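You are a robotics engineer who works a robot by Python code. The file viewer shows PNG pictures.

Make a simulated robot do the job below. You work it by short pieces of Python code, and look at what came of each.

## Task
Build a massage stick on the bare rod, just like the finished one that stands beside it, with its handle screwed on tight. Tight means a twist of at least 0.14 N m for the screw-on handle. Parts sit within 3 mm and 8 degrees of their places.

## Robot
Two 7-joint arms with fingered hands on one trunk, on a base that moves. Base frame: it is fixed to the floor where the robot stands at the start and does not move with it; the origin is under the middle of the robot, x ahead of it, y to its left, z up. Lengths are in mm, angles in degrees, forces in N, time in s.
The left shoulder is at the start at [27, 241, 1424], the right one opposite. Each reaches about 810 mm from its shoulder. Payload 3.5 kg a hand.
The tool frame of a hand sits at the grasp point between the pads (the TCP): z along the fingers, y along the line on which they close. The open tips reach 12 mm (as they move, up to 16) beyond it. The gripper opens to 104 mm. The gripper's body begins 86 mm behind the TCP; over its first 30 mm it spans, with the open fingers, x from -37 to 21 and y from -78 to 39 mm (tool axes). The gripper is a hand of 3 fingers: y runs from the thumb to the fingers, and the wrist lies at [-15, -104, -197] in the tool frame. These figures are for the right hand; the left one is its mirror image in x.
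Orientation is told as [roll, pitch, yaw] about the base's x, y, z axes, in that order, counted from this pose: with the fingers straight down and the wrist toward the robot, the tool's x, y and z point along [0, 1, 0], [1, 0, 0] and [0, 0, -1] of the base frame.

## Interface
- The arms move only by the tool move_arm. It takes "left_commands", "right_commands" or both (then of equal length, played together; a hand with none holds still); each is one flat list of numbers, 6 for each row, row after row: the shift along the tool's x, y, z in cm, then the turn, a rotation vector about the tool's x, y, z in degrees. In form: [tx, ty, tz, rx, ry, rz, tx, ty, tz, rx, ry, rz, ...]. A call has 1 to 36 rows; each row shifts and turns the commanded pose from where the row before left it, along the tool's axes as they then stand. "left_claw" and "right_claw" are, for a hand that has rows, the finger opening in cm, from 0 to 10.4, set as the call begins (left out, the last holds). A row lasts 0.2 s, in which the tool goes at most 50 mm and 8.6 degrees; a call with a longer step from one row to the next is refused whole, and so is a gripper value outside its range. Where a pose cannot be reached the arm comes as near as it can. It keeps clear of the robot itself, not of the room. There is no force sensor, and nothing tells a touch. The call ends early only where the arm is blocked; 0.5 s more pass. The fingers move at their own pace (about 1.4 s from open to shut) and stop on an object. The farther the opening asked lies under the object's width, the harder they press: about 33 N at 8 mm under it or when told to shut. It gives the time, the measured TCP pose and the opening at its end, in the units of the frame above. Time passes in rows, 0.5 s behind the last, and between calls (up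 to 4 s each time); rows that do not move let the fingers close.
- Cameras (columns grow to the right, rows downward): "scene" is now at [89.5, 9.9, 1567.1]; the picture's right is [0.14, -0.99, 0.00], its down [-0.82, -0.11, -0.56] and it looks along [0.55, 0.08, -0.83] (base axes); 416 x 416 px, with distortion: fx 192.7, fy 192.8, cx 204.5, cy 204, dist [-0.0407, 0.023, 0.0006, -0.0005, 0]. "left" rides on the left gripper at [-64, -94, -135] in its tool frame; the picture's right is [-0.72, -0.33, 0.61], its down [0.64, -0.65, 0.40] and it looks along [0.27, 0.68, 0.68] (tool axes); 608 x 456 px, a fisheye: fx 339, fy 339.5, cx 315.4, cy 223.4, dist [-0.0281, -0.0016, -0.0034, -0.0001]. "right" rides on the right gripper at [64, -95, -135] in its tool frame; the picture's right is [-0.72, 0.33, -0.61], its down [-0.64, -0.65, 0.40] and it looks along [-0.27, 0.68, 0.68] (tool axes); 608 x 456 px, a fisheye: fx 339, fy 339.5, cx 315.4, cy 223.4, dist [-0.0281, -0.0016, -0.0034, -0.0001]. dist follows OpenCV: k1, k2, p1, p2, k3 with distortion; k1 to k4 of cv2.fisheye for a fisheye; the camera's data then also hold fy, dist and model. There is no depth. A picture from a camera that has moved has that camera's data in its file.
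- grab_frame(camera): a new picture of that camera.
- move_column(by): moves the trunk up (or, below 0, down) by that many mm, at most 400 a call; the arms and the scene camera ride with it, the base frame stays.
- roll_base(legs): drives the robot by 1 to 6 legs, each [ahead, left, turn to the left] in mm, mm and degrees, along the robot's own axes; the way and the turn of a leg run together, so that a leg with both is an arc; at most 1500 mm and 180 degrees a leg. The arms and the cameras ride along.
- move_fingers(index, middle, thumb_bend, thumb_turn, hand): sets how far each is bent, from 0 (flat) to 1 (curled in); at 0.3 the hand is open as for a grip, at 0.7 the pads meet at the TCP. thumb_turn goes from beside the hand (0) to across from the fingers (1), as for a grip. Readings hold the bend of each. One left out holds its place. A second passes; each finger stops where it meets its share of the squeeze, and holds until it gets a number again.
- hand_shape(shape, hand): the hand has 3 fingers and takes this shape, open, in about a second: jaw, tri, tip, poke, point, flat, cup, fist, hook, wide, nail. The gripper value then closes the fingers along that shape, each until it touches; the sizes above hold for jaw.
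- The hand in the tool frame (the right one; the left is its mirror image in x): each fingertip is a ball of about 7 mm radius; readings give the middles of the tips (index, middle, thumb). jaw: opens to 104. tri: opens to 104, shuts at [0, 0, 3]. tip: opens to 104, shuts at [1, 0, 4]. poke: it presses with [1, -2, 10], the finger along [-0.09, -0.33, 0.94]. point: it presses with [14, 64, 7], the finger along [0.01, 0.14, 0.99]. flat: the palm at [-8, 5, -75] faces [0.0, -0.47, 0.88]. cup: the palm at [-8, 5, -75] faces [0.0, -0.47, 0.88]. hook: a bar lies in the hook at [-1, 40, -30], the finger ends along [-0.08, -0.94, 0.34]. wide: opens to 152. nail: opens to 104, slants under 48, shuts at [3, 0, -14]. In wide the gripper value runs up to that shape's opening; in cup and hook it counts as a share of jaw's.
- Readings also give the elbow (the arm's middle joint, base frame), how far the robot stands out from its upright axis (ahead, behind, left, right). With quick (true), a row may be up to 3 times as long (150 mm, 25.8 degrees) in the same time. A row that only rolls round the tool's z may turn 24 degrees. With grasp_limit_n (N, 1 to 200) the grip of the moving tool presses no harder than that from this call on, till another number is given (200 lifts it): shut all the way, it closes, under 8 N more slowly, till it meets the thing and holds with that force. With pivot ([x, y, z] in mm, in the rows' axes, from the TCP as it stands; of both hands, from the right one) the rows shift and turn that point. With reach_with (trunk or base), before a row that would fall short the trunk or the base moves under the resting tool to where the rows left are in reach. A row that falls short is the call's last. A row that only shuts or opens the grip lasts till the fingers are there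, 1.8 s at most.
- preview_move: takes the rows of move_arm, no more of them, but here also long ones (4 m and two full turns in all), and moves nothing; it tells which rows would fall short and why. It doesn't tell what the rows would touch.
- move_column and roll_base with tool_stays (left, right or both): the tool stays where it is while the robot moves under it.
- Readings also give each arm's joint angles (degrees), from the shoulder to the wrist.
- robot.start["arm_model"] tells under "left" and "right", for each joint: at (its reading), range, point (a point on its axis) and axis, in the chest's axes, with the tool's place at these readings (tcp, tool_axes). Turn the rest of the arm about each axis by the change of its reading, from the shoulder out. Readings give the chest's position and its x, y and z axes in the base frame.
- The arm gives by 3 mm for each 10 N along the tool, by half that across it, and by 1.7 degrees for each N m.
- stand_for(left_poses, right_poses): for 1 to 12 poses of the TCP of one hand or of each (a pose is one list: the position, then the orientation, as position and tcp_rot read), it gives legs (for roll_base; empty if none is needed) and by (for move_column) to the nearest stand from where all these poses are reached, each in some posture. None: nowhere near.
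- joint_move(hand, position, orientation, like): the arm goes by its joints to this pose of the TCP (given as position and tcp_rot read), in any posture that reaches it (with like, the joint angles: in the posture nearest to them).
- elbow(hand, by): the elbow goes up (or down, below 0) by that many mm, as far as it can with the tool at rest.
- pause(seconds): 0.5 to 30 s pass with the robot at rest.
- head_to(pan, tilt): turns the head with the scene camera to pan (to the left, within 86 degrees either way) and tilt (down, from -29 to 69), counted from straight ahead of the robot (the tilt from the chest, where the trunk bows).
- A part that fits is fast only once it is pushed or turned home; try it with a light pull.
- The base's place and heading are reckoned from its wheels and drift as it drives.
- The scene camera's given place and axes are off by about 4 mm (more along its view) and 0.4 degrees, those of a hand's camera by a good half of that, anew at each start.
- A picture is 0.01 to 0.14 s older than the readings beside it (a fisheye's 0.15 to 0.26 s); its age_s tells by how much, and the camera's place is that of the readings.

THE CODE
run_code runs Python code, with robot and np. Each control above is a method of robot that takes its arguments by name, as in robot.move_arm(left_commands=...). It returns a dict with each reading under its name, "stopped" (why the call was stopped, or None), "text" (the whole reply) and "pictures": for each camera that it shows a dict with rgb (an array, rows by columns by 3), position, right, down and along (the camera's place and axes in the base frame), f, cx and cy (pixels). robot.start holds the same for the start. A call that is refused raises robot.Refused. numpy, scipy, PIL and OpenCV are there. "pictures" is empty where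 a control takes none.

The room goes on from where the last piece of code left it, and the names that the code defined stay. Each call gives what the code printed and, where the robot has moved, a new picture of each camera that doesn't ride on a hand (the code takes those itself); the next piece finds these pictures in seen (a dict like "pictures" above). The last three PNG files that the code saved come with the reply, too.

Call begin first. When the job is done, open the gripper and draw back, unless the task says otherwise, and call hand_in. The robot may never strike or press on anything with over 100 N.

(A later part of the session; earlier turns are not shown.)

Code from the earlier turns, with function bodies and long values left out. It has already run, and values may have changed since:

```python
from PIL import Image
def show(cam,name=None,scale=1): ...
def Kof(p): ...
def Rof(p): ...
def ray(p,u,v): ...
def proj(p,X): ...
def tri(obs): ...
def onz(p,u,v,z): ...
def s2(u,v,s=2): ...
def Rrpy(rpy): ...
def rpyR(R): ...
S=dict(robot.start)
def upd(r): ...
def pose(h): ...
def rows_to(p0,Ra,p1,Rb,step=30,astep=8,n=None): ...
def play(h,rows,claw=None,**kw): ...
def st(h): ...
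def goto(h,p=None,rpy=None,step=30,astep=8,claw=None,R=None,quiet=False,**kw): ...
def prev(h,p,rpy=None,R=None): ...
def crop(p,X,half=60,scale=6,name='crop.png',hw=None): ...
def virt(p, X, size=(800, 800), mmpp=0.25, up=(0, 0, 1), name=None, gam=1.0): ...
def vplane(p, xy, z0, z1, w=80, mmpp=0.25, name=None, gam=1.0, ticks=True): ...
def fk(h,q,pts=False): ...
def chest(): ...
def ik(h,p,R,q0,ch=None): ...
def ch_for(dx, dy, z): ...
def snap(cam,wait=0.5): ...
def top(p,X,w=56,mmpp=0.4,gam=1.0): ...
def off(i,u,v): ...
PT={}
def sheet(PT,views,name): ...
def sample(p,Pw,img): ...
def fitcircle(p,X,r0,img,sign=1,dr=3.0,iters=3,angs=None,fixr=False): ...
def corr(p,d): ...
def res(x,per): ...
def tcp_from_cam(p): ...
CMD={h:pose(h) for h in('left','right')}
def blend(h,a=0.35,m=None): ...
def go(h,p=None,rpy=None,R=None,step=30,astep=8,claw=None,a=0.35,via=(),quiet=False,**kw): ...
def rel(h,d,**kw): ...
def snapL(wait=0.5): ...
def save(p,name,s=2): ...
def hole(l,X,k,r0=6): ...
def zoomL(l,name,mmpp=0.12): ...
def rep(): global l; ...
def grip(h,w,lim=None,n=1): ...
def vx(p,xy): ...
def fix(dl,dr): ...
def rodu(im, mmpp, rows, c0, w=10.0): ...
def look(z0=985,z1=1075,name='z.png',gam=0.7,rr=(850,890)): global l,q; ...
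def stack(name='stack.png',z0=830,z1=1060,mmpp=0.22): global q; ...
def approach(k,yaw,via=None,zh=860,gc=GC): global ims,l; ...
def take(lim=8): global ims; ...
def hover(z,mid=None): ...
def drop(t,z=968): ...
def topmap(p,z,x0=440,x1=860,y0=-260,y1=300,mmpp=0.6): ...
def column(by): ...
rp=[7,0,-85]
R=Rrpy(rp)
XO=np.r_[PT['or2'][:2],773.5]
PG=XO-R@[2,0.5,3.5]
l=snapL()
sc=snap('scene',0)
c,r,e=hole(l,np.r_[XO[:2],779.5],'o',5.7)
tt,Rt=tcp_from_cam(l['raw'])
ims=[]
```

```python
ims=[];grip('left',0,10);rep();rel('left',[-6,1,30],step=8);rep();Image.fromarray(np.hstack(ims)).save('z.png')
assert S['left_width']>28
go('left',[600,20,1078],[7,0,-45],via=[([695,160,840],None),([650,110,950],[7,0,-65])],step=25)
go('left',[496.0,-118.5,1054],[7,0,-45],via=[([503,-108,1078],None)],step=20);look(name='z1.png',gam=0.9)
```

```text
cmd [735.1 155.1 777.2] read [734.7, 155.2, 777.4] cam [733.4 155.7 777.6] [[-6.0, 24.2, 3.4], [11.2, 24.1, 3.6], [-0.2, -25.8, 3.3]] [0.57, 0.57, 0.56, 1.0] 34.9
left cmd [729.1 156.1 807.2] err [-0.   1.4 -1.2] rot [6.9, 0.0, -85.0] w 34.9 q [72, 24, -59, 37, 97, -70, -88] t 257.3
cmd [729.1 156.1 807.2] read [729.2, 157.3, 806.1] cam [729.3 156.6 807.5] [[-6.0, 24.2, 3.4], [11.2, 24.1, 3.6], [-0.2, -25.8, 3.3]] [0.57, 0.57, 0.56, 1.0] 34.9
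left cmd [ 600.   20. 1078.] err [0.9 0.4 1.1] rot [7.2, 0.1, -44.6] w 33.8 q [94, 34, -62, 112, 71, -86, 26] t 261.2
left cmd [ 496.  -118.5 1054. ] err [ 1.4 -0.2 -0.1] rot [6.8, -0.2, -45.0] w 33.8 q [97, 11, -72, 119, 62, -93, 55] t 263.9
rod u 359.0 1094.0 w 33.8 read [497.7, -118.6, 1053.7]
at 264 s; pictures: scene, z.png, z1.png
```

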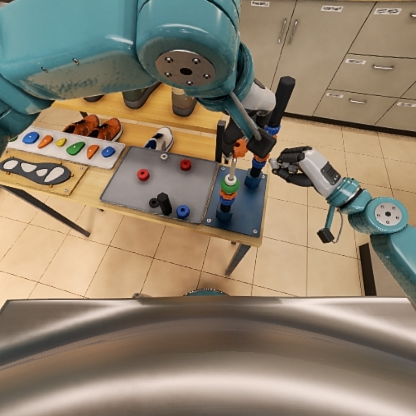

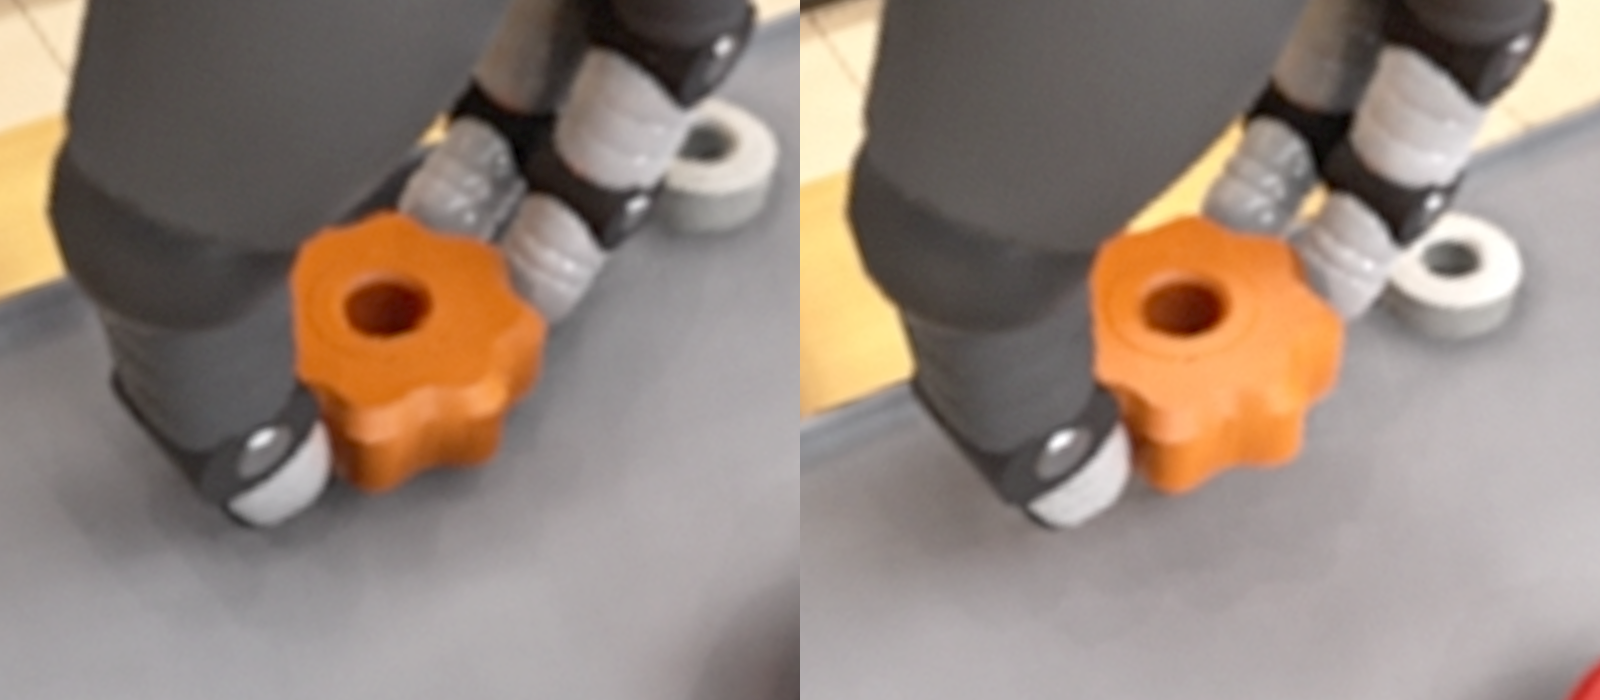

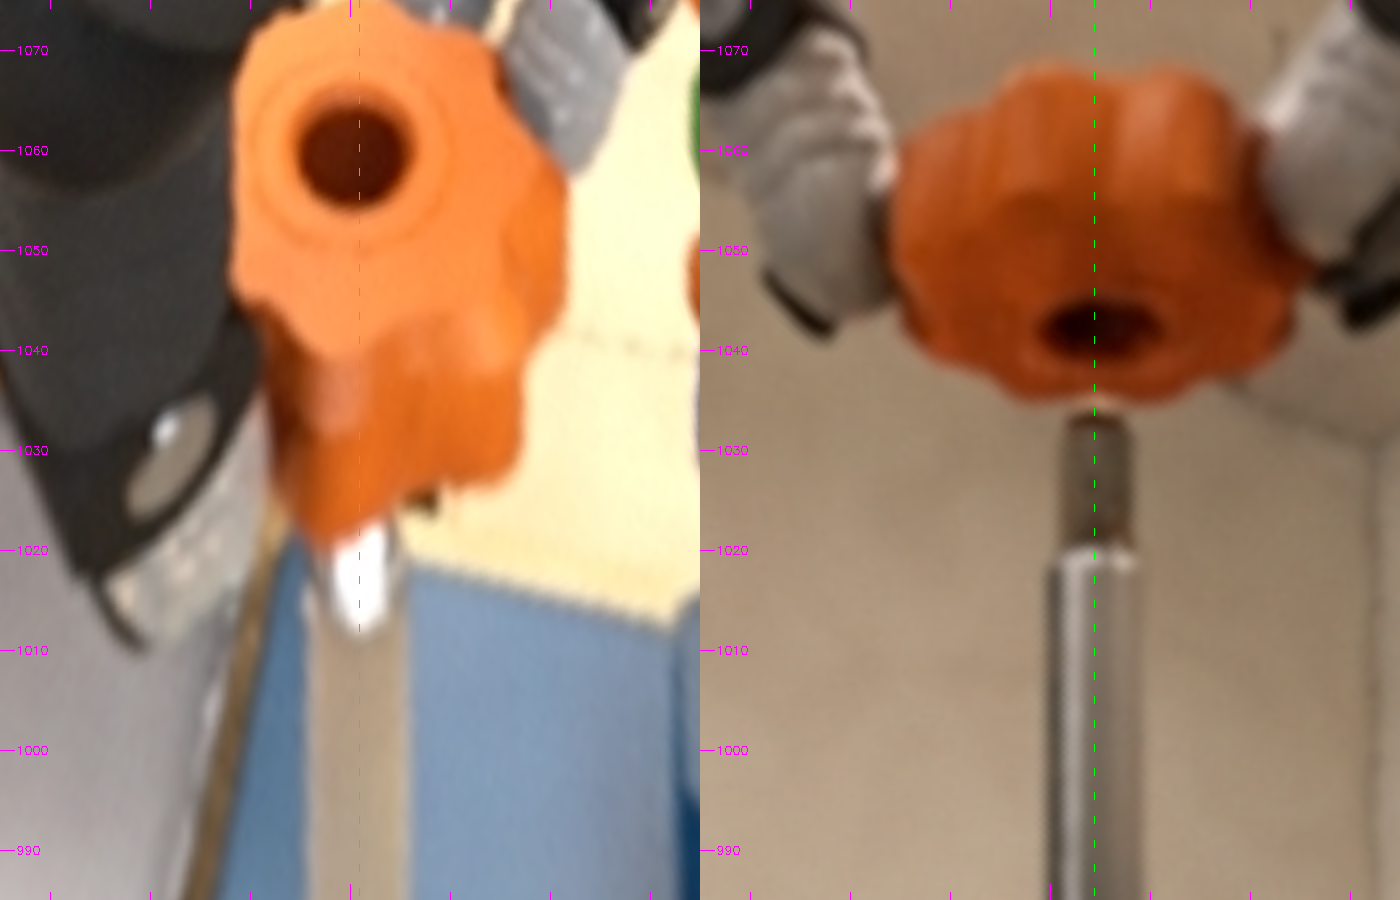

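```python
rel('left',fix(-0.5,0.6)+[0,0,-9],step=3);look(name='z1.png',gam=0.9)
```

```text
left cmd [ 495.5 -119.  1045. ] err [ 0.6 -0.2  1.6] rot [6.8, -0.2, -45.0] w 33.8 q [96, 11, -73, 120, 60, -92, 56] t 265.7
rod u 348.0 1093.0 w 33.8 read [496.2, -119.0, 1046.5]
at 266 s; pictures: scene, z1.png
```

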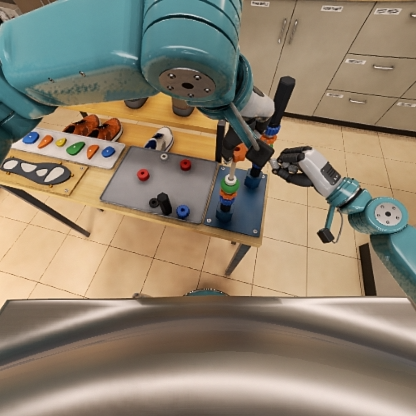

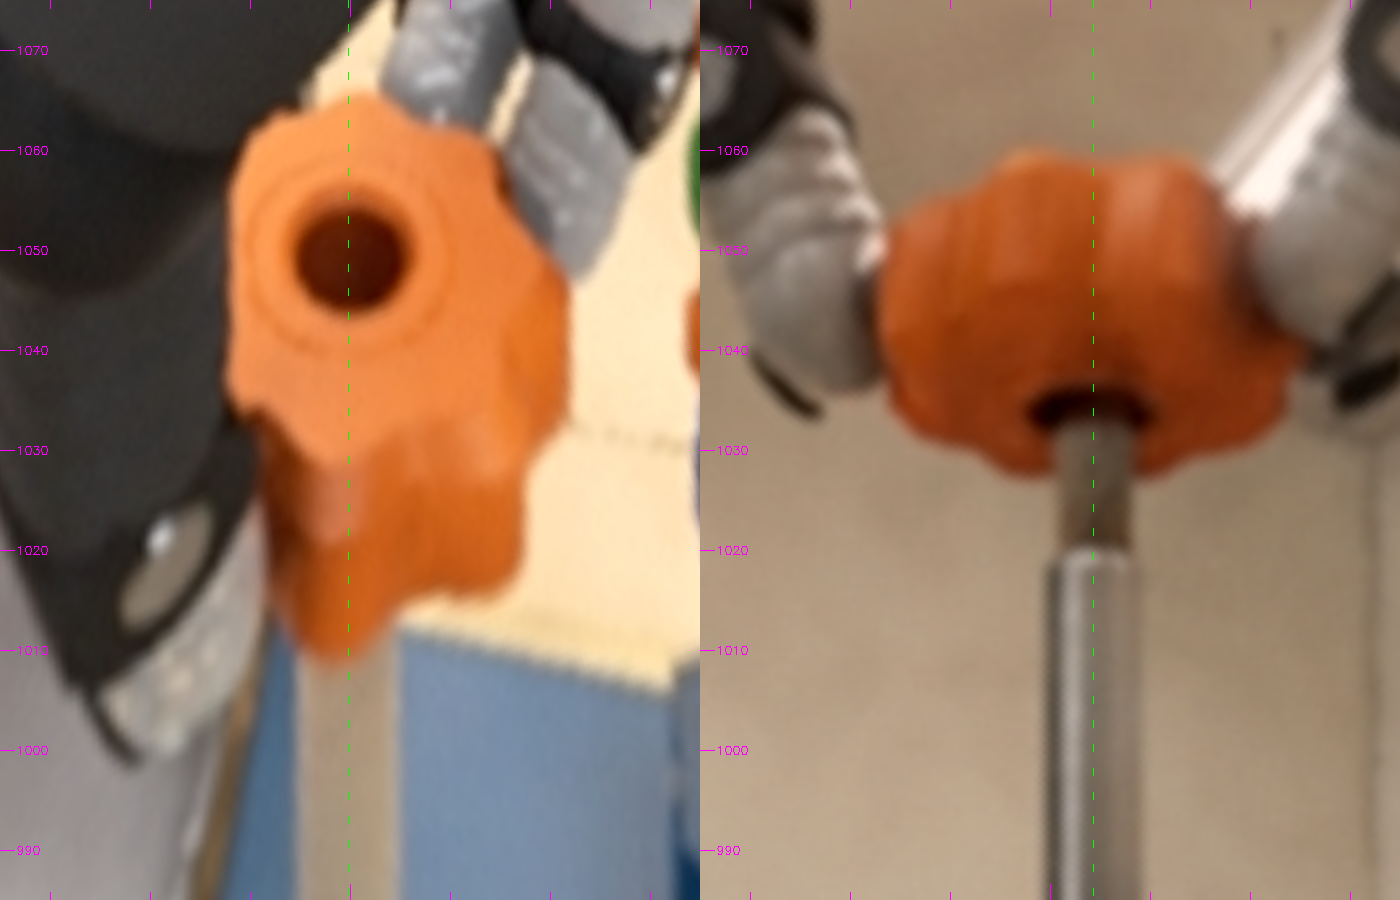

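```python
rel('left',fix(0.25,-0.3)+[0,0,-6],step=3,quiet=True)
rel('left',[0,0,-22],step=3);look(z0=960,z1=1050,name='z1.png',gam=1.0)
```

```text
left cmd [ 496.  -118.8 1017. ] err [ 1.  -0.6  0.1] rot [6.8, -0.2, -45.0] w 34.3 q [93, 12, -76, 121, 56, -91, 56] t 268.9
rod u 364.0 1092.0 w 34.3 read [496.9, -119.4, 1017.2]
at 269 s; pictures: scene, z1.png
```

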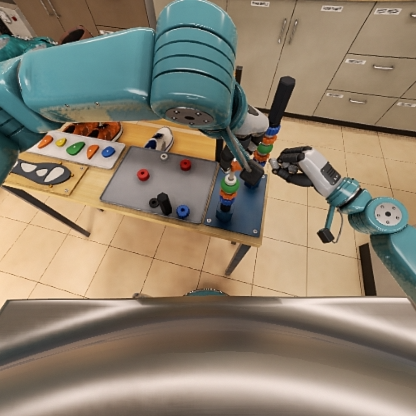

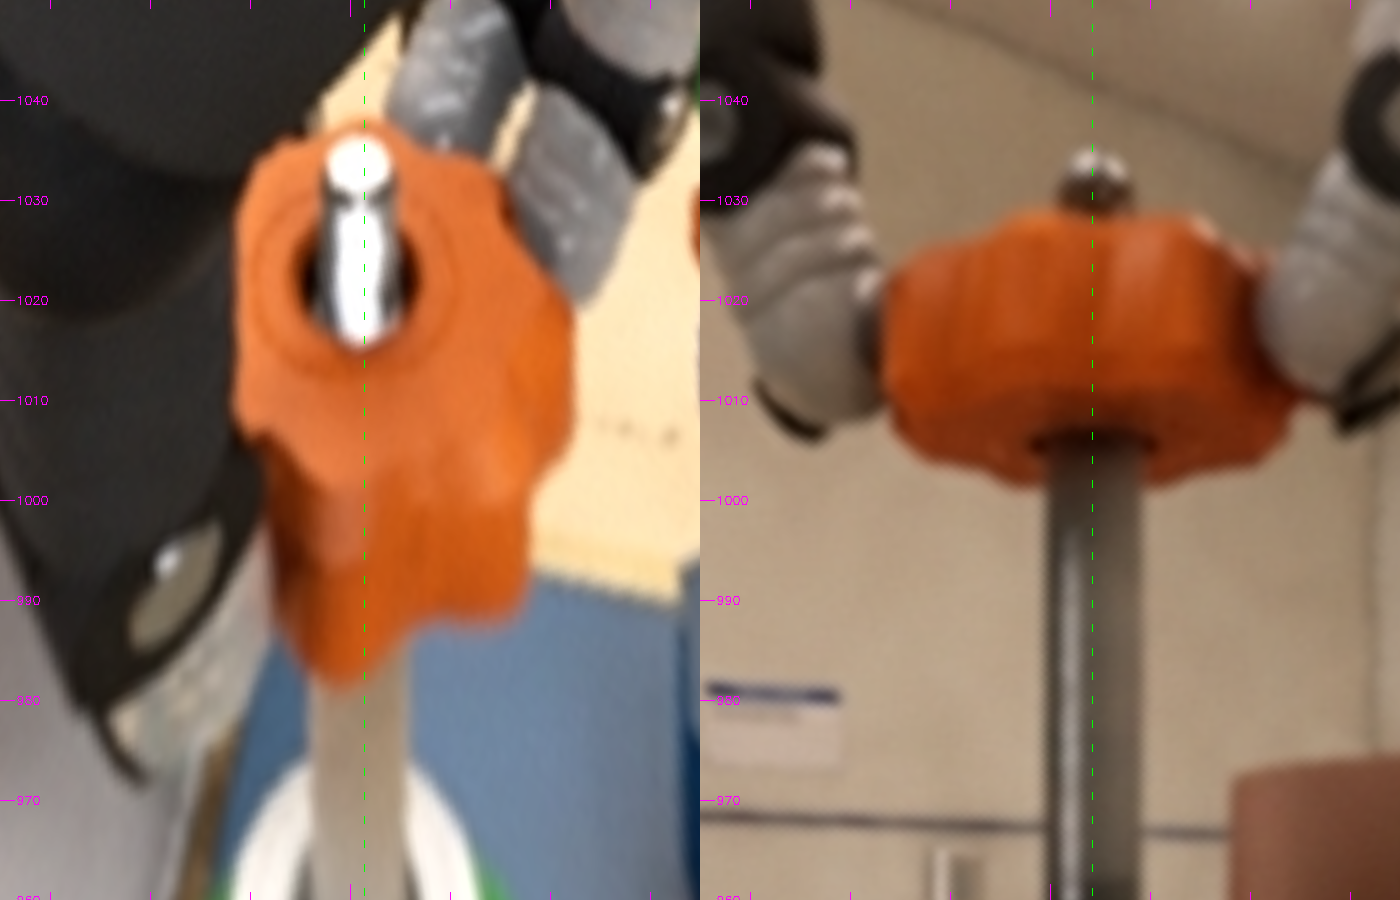

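```python
drop('o',972)
go('left',[640,100,960],[8,0,-80],via=[([590,10,1075],None)],claw=3.8)
column(-50)
rp=[8,0,-100];R=Rrpy(rp)
prev('left',np.r_[PT['w4'][:2],777],rp)
go('left',[695,96,900],rp)
go('left',[700,95,805],rp,step=15)
l=snapL();c,r,e=hole(l,np.r_[PT['w4'][:2],773],'w',5.6);print(c,r,e);save(l,'left.png')
Image.fromarray(topmap(l,770,x0=680,x1=800,y0=20,y1=160,mmpp=0.2)).save('map.png')
```

```text
left cmd [ 496.  -118.8  972. ] err [ 0.6 -0.3  1.2] rot [6.8, -0.2, -45.0] w 34.3 q [88, 13, -81, 121, 49, -88, 57] t 271.4
left cmd [ 496.  -118.8 1075. ] err [ 1.4  0.4 -1. ] rot [6.8, -0.1, -45.0] w 53.2 q [99, 10, -69, 118, 64, -94, 54] t 274.9
left cmd [640. 100. 960.] err [-0.1  0.  -1.8] rot [7.9, -0.2, -80.1] w 37.2 q [77, 44, -61, 94, 92, -70, -39] t 278.3
left [640.8, 100.1, 909.4] [7.9, -0.1, -80.0] w 37.2 q [67.1, 39.6, -42.7, 99.3, 81.7, -80.8, -37.1] t 280.2
right [543.0, -216.8, 954.1] [-0.2, -58.0, 45.1] w 0.0 q [-3.8, 57.4, -7.2, 136.6, 108.0, -4.0, -56.7] t 280.2
[172.1, -59.9, 1124.5] [176.1, -555.6, 954.1] [403.7, 355.7, 998.9] [574.0, 240.0, 496.0, 570.0]
every row is in reach
left fingertips at the last pose, as now bent (base frame): [[722.0, 65.0, 772.0], [739.0, 62.0, 774.0], [737.0, 115.0, 774.0]]
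left cmd [695.  96. 900.] err [ 0.6  0.6 -2.2] rot [8.1, 0.0, -100.1] w 37.2 q [77, 28, -46, 69, 89, -90, -70] t 281.3
left cmd [700.  95. 805.] err [-0.1  0.6 -0.1] rot [8.1, 0.1, -100.0] w 37.2 q [69, 25, -47, 62, 85, -82, -80] t 283.1
[730.96906463  89.17888027 773.        ] 6.272073426473137 0.41408145462934653
at 284 s; pictures: scene, stack.png, left.png, map.png
```

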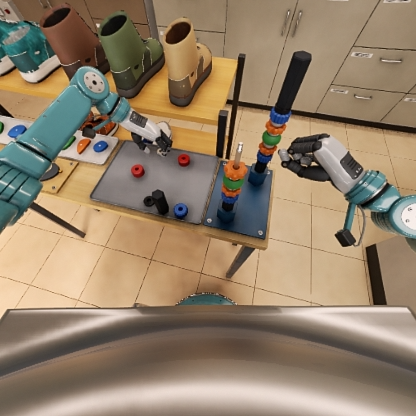

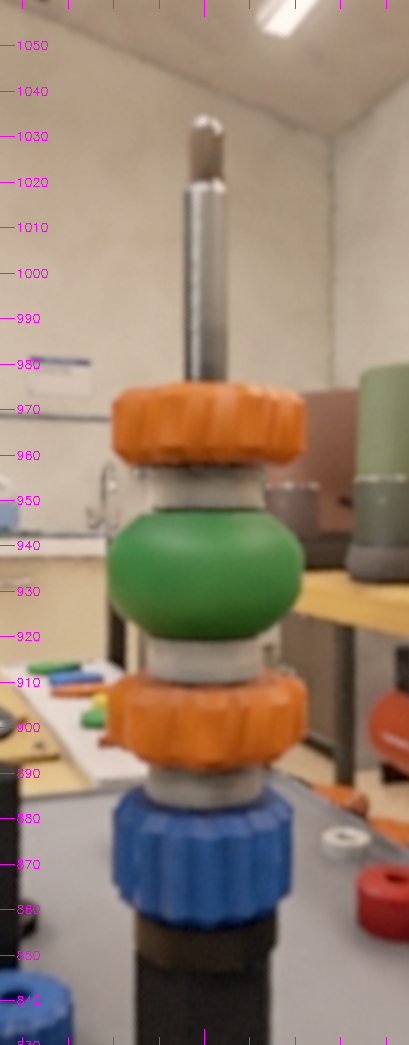

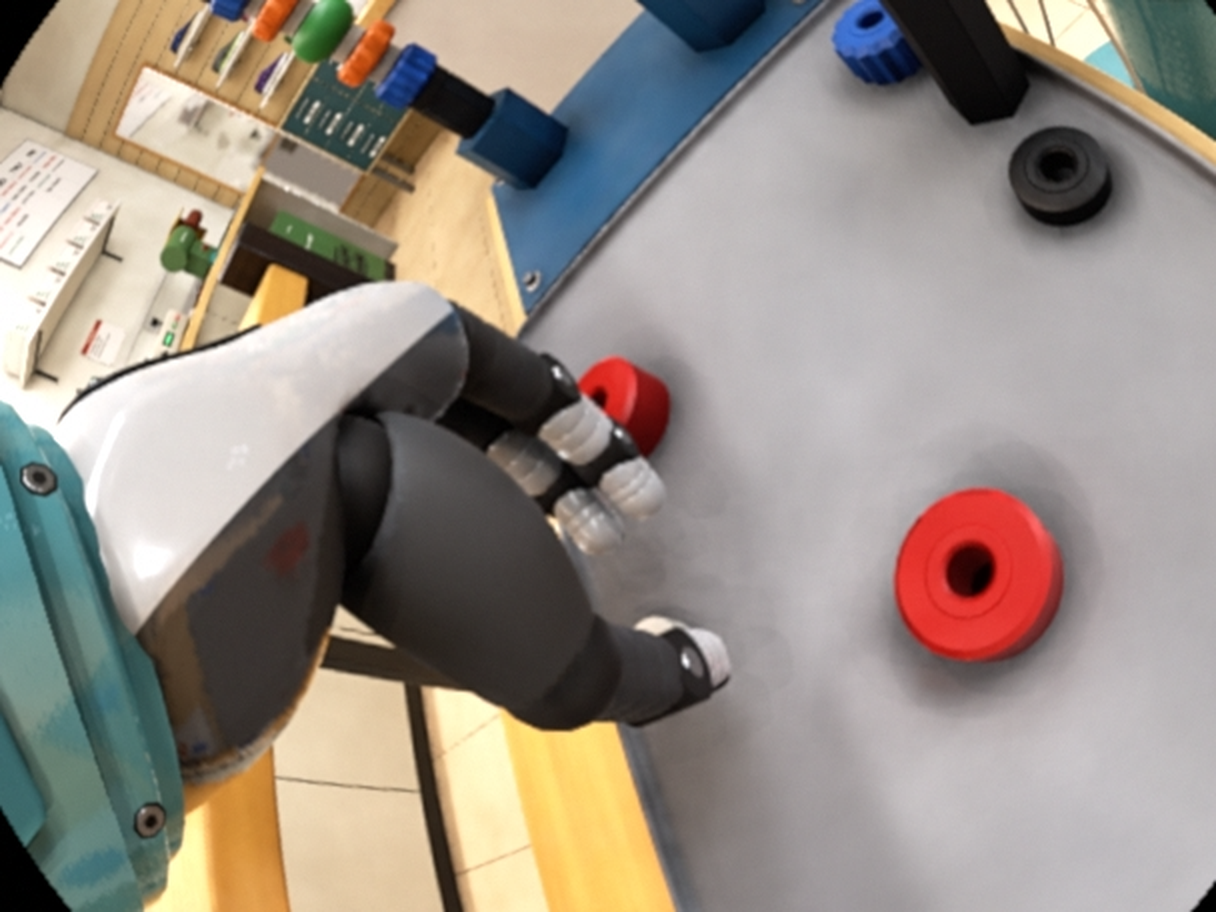

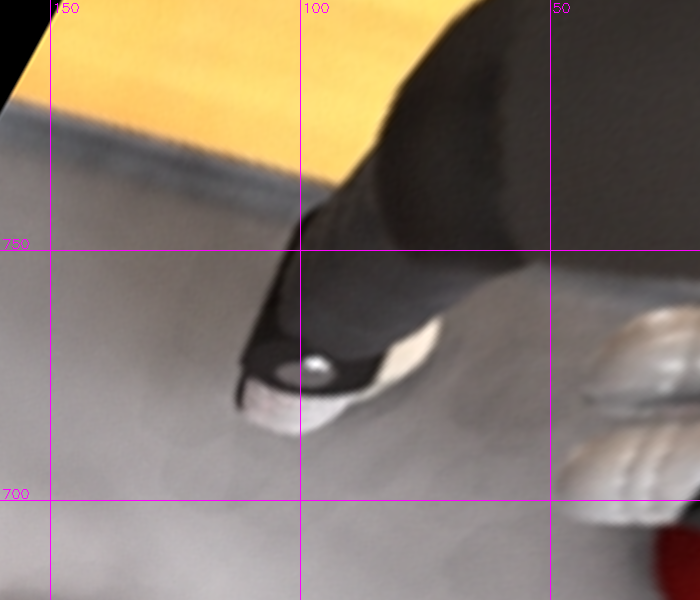

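```python
XW=np.r_[PT['w4'][:2],771.5];PG=XW-R@[2,0.3,4.5];print(PG)
go('left',PG+[0,0,19],rp,step=6)
l=snapL();sc=snap('scene',0)
c,r,e=hole(l,np.r_[XW[:2],773],'w',5.6);tt,Rt=tcp_from_cam(l['raw']);print(c,r,e,tt)
zoomL(l,'z.png',0.14);virt(sc,[740,90,850],size=(800,800),mmpp=0.4,name='z1.png')
```

```text
[730.26766915  89.07507081 775.67786011]
left cmd [730.3  89.1 794.7] err [-0.9 -1.1  0.2] rot [8.0, 0.0, -100.1] w 37.2 q [74, 17, -47, 44, 85, -82, -89] t 285.1
[733.51760354  87.7480129  773.        ] 5.597832658701896 0.20502480987435606 [729.84982614  87.91467958 795.74351114]
at 286 s; pictures: scene, z.png, z1.png
```

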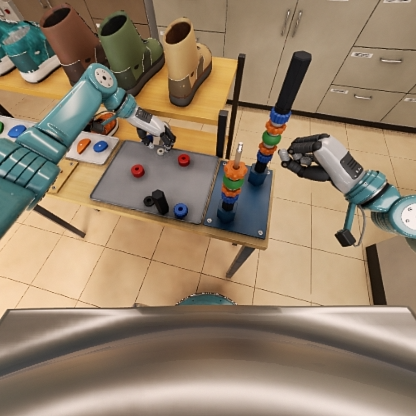

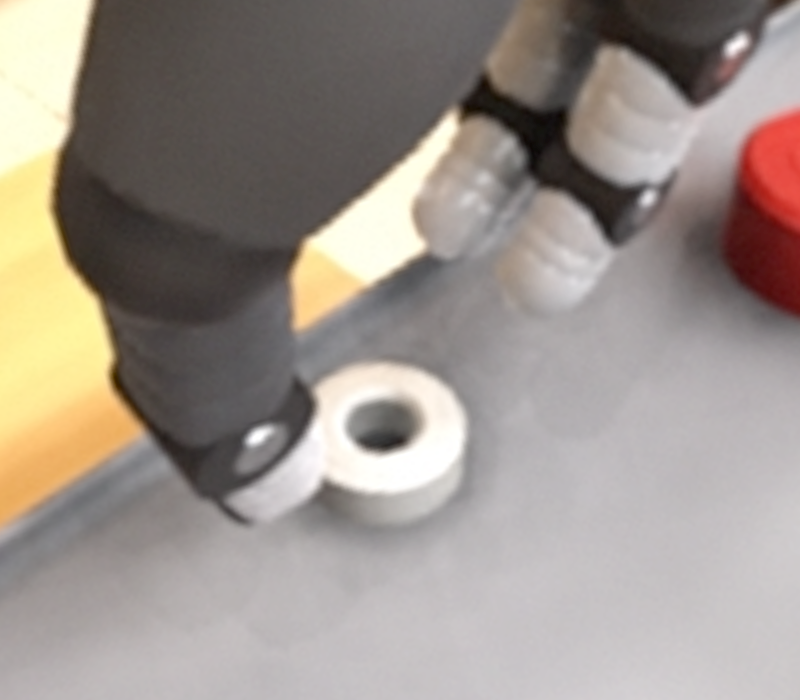

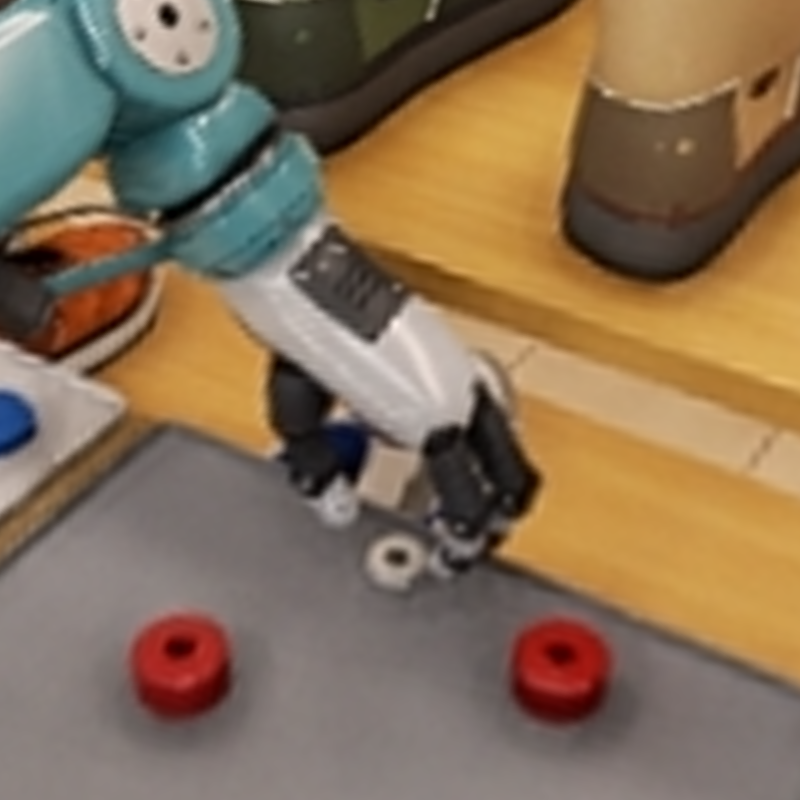

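```python
rel('left',[0.8,0.4,-10],step=4);ims=[];rep()
rel('left',[0,0,776.8-CMD['left'][0][2]],step=3);rep()
Image.fromarray(np.hstack(ims)).save('z.png')
```

```text
left cmd [730.8  89.1 784.8] err [-1.1 -0.2  0.6] rot [8.0, 0.1, -100.0] w 37.2 q [74, 17, -47, 42, 84, -81, -90] t 286.5
cmd [730.8  89.1 784.8] read [729.6, 88.6, 785.6] cam [731.3  88.  785.6] [[-6.0, 26.0, 4.2], [10.9, 26.0, 3.5], [0.5, -25.8, 3.7]] [0.55, 0.55, 0.56, 1.0] 37.2
left cmd [730.8  89.1 776.8] err [ 0.2 -0.3 -0.4] rot [8.0, 0.1, -100.0] w 37.2 q [74, 16, -47, 40, 84, -80, -92] t 288.1
cmd [730.8  89.1 776.8] read [730.8, 88.8, 776.3] cam [731.3  89.5 778. ] [[-6.0, 26.0, 4.2], [10.9, 26.0, 3.5], [0.5, -25.8, 3.7]] [0.56, 0.55, 0.56, 1.0] 37.2
at 289 s; pictures: scene, z.png
```

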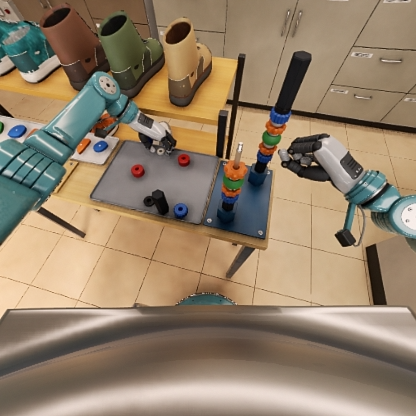

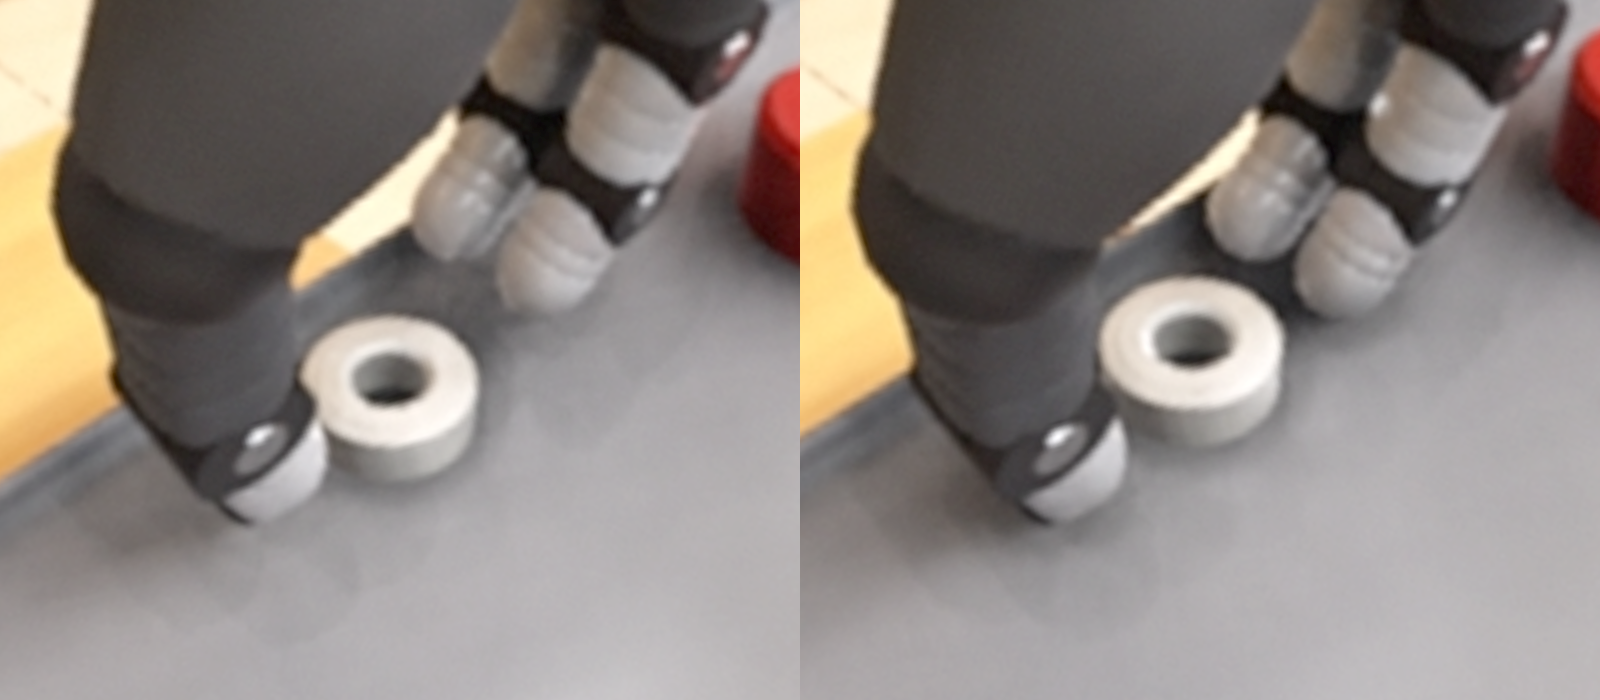

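```python
ims=[];rel('left',[0,0,-0.4],quiet=True);grip('left',0,8);rep()
rel('left',[0,0,5],step=3,quiet=True);rel('left',[-100,-20,0],step=12);rep()
Image.fromarray(np.hstack(ims)).save('z.png')
q=snap('right',0);virt(q,CMD['left'][0],size=(800,600),mmpp=0.15,name='z1.png')
```

```text
cmd [730.8  89.1 776.4] read [730.8, 88.8, 776.8] cam [731.1  89.5 778.4] [[-5.3, 15.7, 4.0], [11.5, 14.3, 4.2], [0.2, -17.8, 2.8]] [0.63, 0.64, 0.63, 1.0] 16.5
left cmd [630.8  69.1 781.4] err [-1.3  0.2  1.7] rot [8.1, 0.1, -100.0] w 18.4 q [59, 32, -48, 85, 83, -76, -67] t 293.5
cmd [630.8  69.1 781.4] read [629.4, 69.0, 782.8] cam [630.   68.3 782.4] [[-5.9, 16.1, 4.9], [11.7, 14.2, 3.5], [-0.8, -16.7, 2.3]] [0.63, 0.65, 0.62, 1.0] 18.4
at 294 s; pictures: scene, z.png, z1.png
```

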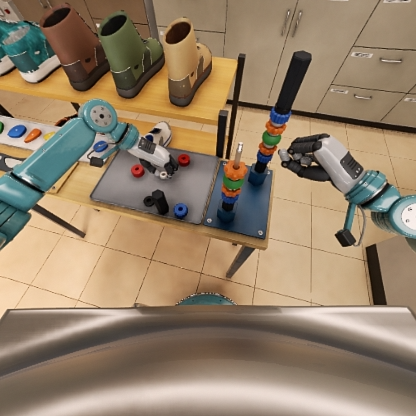

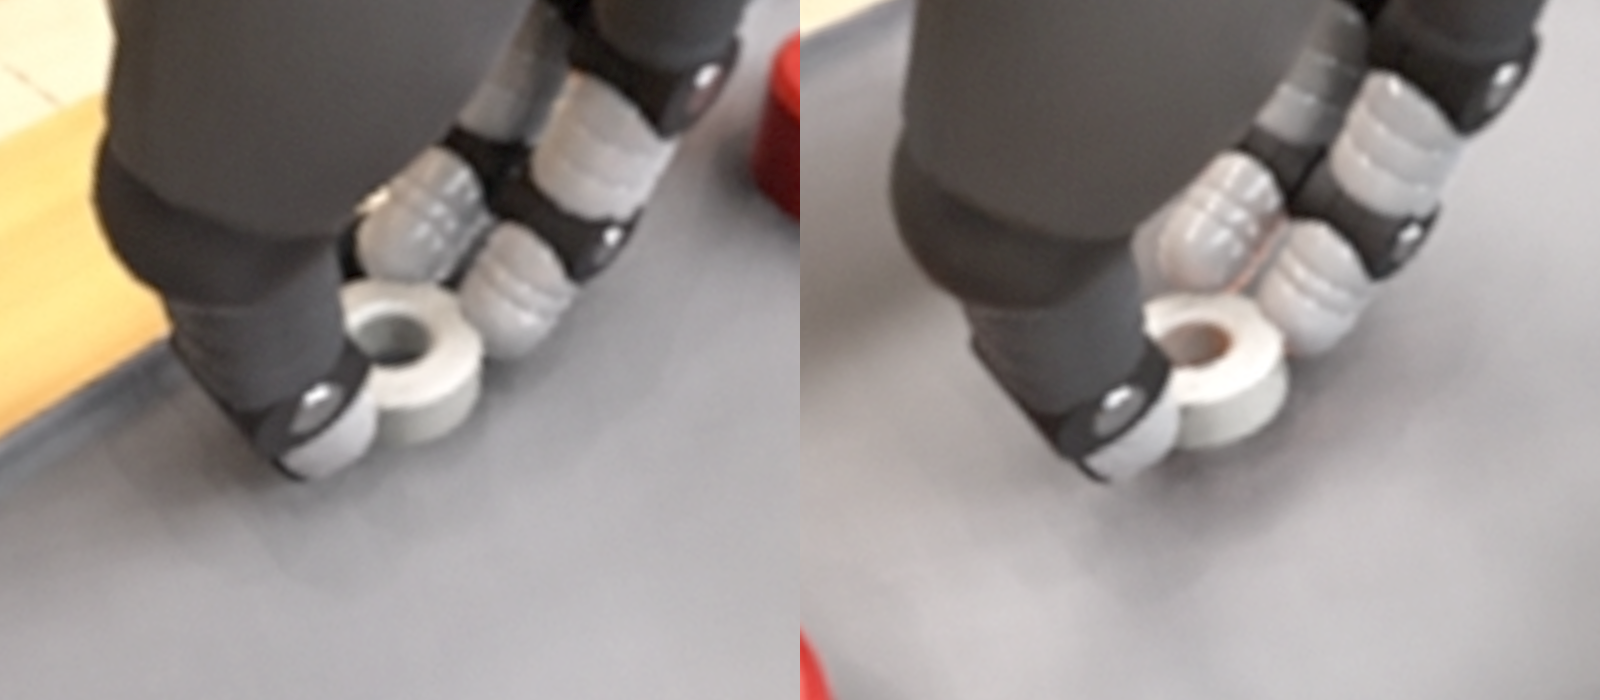

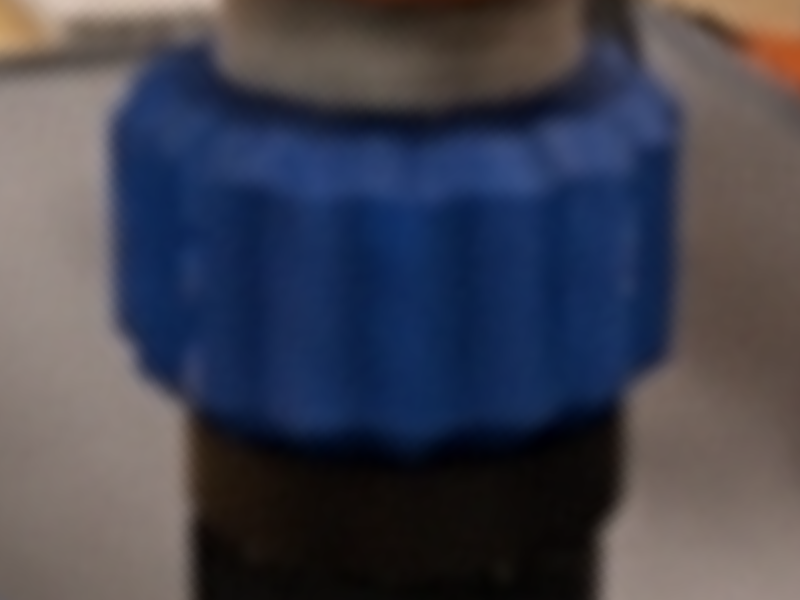

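```python
rel('left',[0,0,-4],step=2,quiet=True);grip('left',4.0)
rel('left',[0,0,25],step=8,quiet=True)
l=snapL();c,r,e=hole(l,np.r_[CMD['left'][0][:2]+[2.5,-1],773],'w',5.6);print(c,r,e);PT['w4']=c.copy();zoomL(l,'z1.png',0.14)
go('left',[625,70,880],[0,0,-45])
column(150)
approach('w4',-40,via=[],zh=860)
```

```text
[632.11376639  67.89499265 773.        ] 5.4414840563152795 0.09174648892085129
left cmd [625.  70. 880.] err [-0.2  0.3  0.5] rot [-0.1, 0.1, -44.6] w 37.2 q [60, 38, -44, 112, 58, -79, 9] t 299.8
left [624.3, 69.9, 1033.0] [-0.1, 0.1, -45.0] w 37.2 q [55.6, 32.3, -42.3, 100.4, 58.0, -79.0, 1.9] t 303.2
right [544.1, -214.7, 954.0] [-0.2, -58.0, 45.0] w 0.0 q [-6.9, 22.4, -2.9, 104.9, 118.1, -36.8, -94.8] t 303.2
[126.6, -59.7, 1273.0] [121.1, -411.5, 990.4] [369.0, 324.7, 1119.4] [584.0, 240.0, 462.0, 417.0]
left cmd [630.4  66.7 860. ] err [ 0.3  1.8 -2.3] rot [-0.2, 0.0, -39.9] w 37.2 q [41, 28, -47, 85, 45, -57, -3] t 304.9
left cmd [630.4  66.7 793. ] err [ 1.4  0.9 -0.4] rot [-0.2, 0.0, -39.9] w 37.2 q [38, 23, -49, 73, 46, -47, -9] t 306.2
hole [632.2  69.2 773. ] 5.5 0.11 in tool [ 2.3 -1.3 19.7]
left cmd [629.9  68.1 776.3] err [-0.3 -0.1 -0.4] rot [-0.2, -0.1, -39.9] w 37.2 q [38, 22, -49, 70, 46, -44, -11] t 308.3
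cmd [629.9  68.1 776.3] read [629.5, 68.2, 775.9] cam [630.1  67.5 776.8] [[-6.0, 26.2, 3.9], [11.3, 26.3, 4.3], [-0.2, -28.1, 2.9]] [0.54, 0.55, 0.56, 1.0] 37.2
at 309 s; pictures: scene, z1.png, z.png
```

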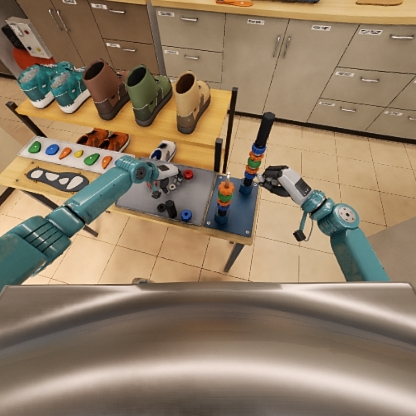

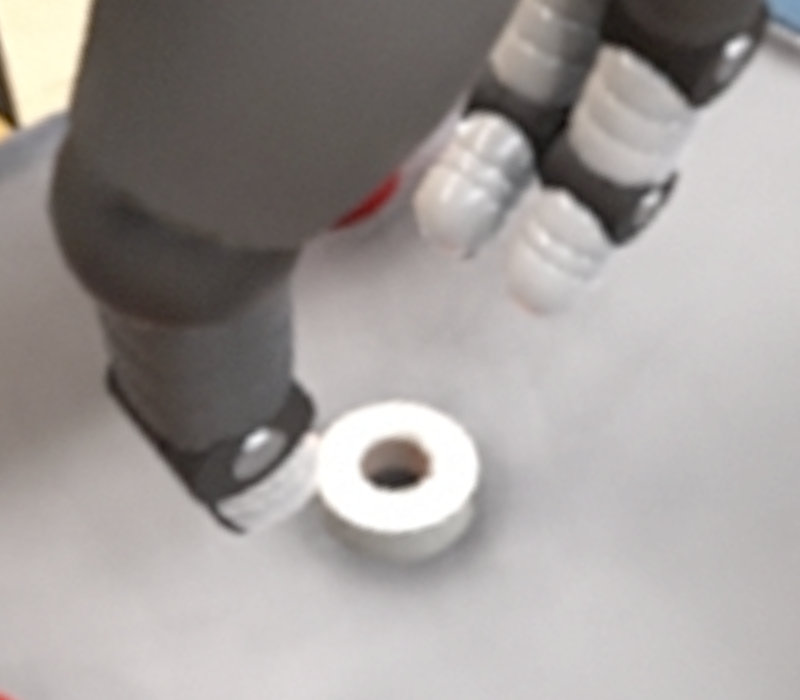

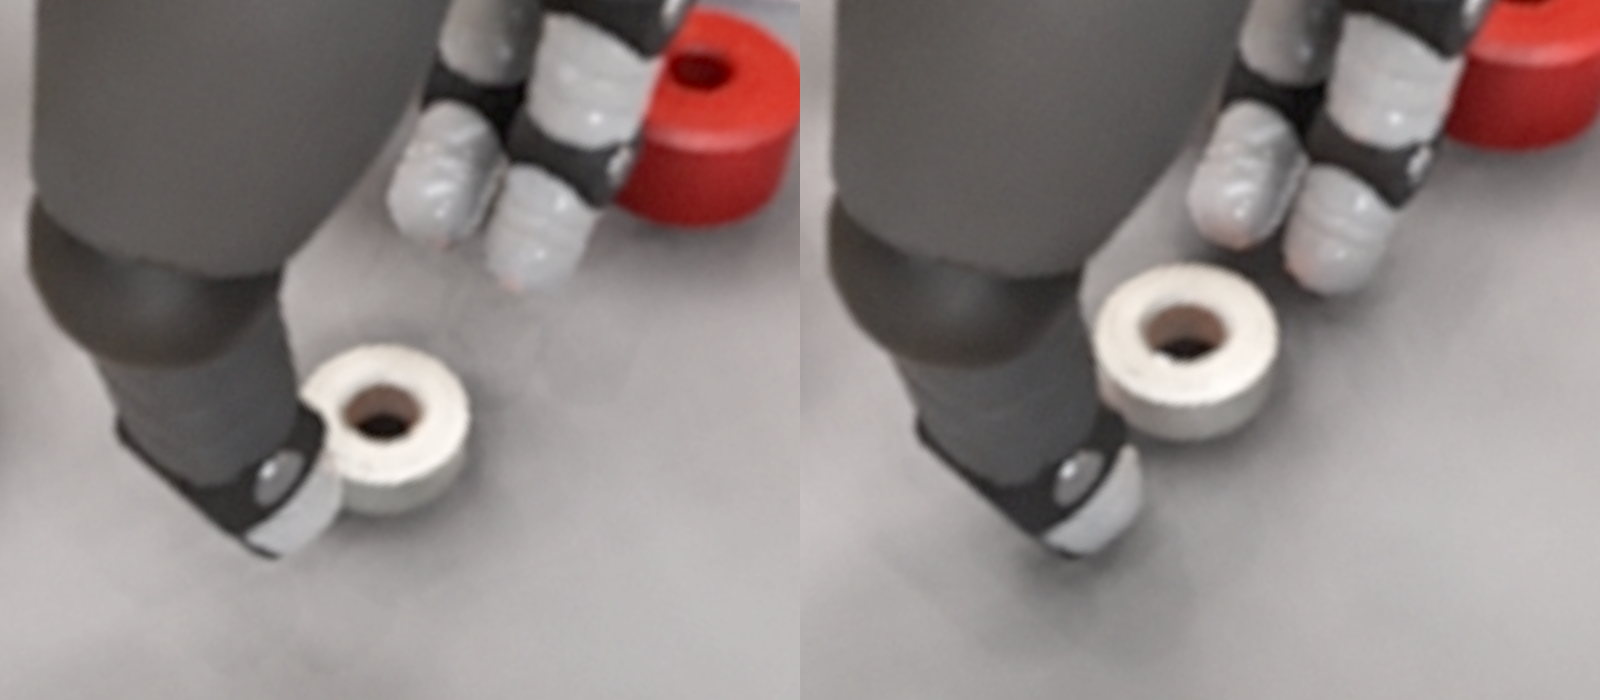

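```python
take(8)
assert 14<S['left_width']<24
hover(1051,mid=[590,20,1075]);look(name='z1.png',gam=1.0)
```

```text
cmd [629.9  68.1 776.3] read [629.2, 67.7, 775.5] cam [630.5  67.5 776.9] [[-6.6, 14.2, 5.5], [11.3, 16.3, 4.7], [0.1, -16.8, 2.6]] [0.64, 0.63, 0.63, 1.0] 16.1
left cmd [629.9  68.1 816.3] err [-0.3 -0.1 -1. ] rot [-0.1, 0.1, -39.8] w 16.1 q [39, 25, -48, 78, 45, -50, -6] t 311.6
cmd [629.9  68.1 816.3] read [629.8, 67.8, 815.2] cam [629.7  67.5 814.9] [[-6.2, 15.2, 2.7], [11.3, 16.3, 4.7], [-0.6, -17.8, 2.7]] [0.64, 0.63, 0.64, 1.0] 16.1
left cmd [ 497.8 -118.2 1051. ] err [-0.9  0.2 -2.5] rot [0.1, -0.1, -45.2] w 16.0 q [62, 12, -63, 116, 41, -91, 38] t 316.7
rod u 353.0 1093.0 w 16.0 read [497.0, -117.7, 1048.7]
at 317 s; pictures: scene, z.png, z1.png
```

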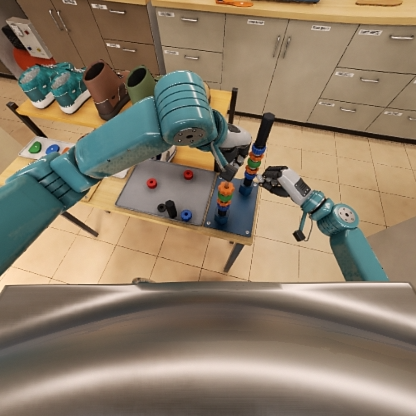

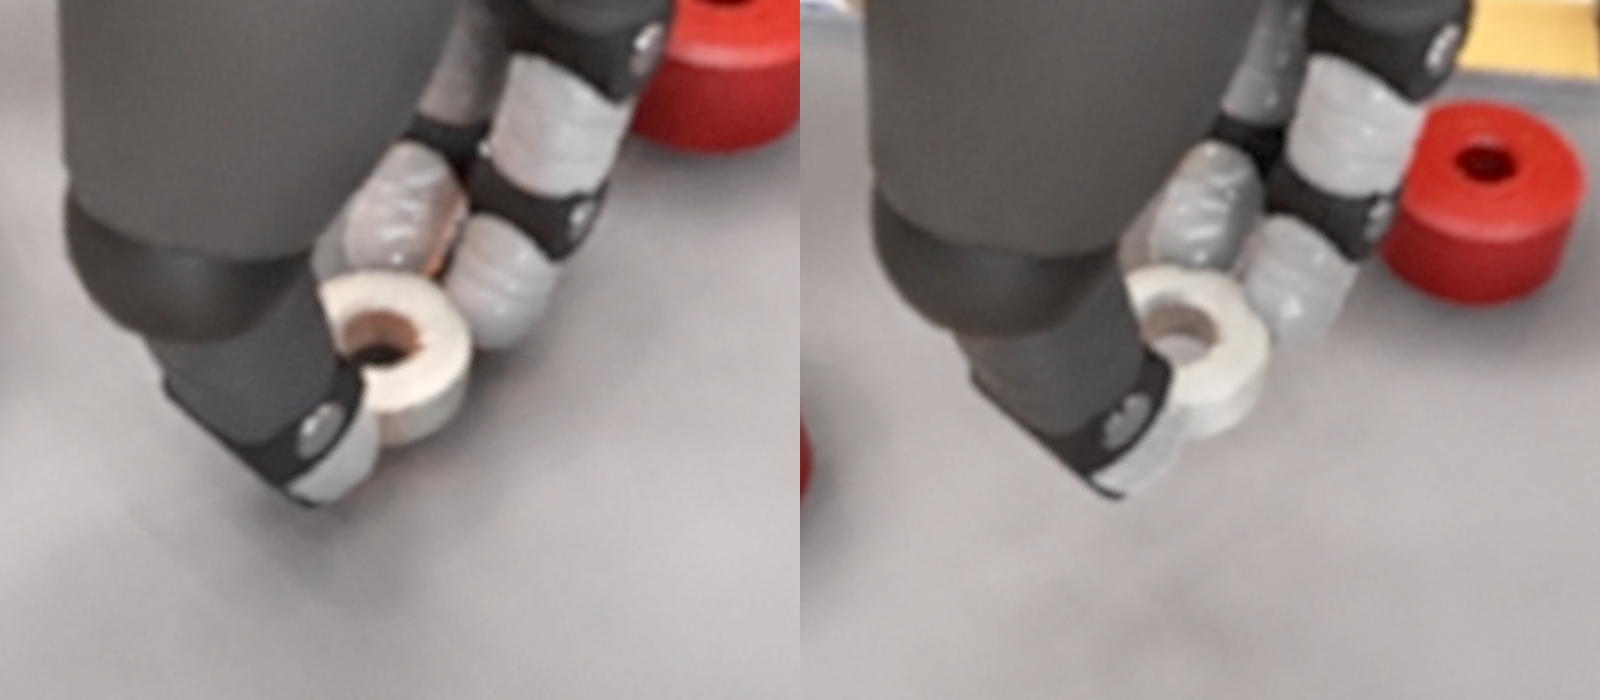

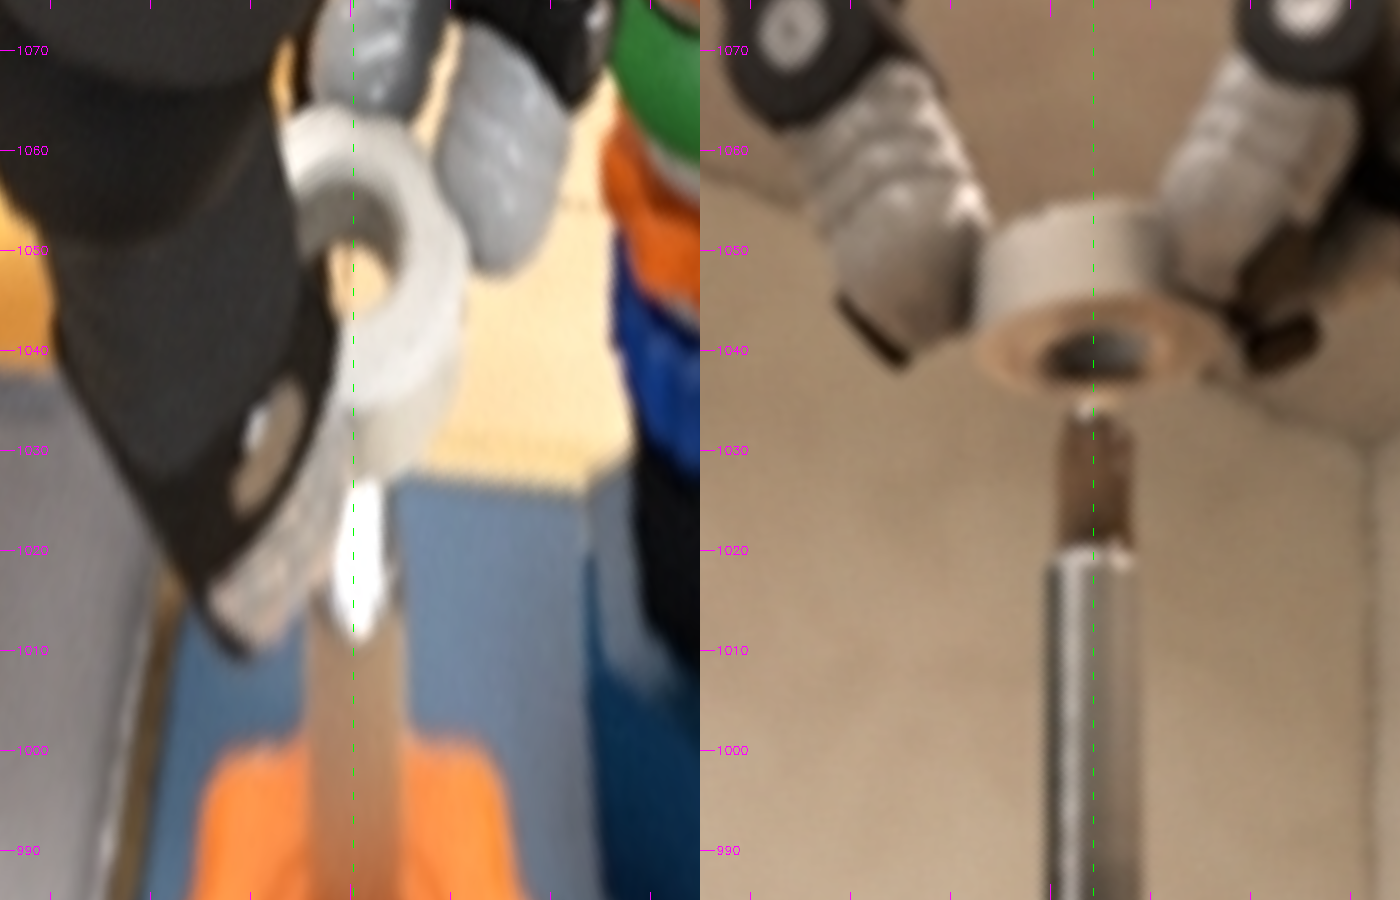

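```python
rel('left',fix(-1.2,0.4)+[0,0,-2],quiet=True);rel('left',[0,0,-6],step=3);look(name='z1.png',gam=1.0)
```

```text
left cmd [ 496.3 -119.1 1042.1] err [-0.1 -0.2 -0.4] rot [0.1, -0.2, -45.2] w 15.6 q [61, 12, -64, 116, 40, -90, 38] t 318.5
rod u 351.0 1093.0 w 15.6 read [496.2, -119.2, 1041.7]
at 319 s; pictures: scene, z1.png
```

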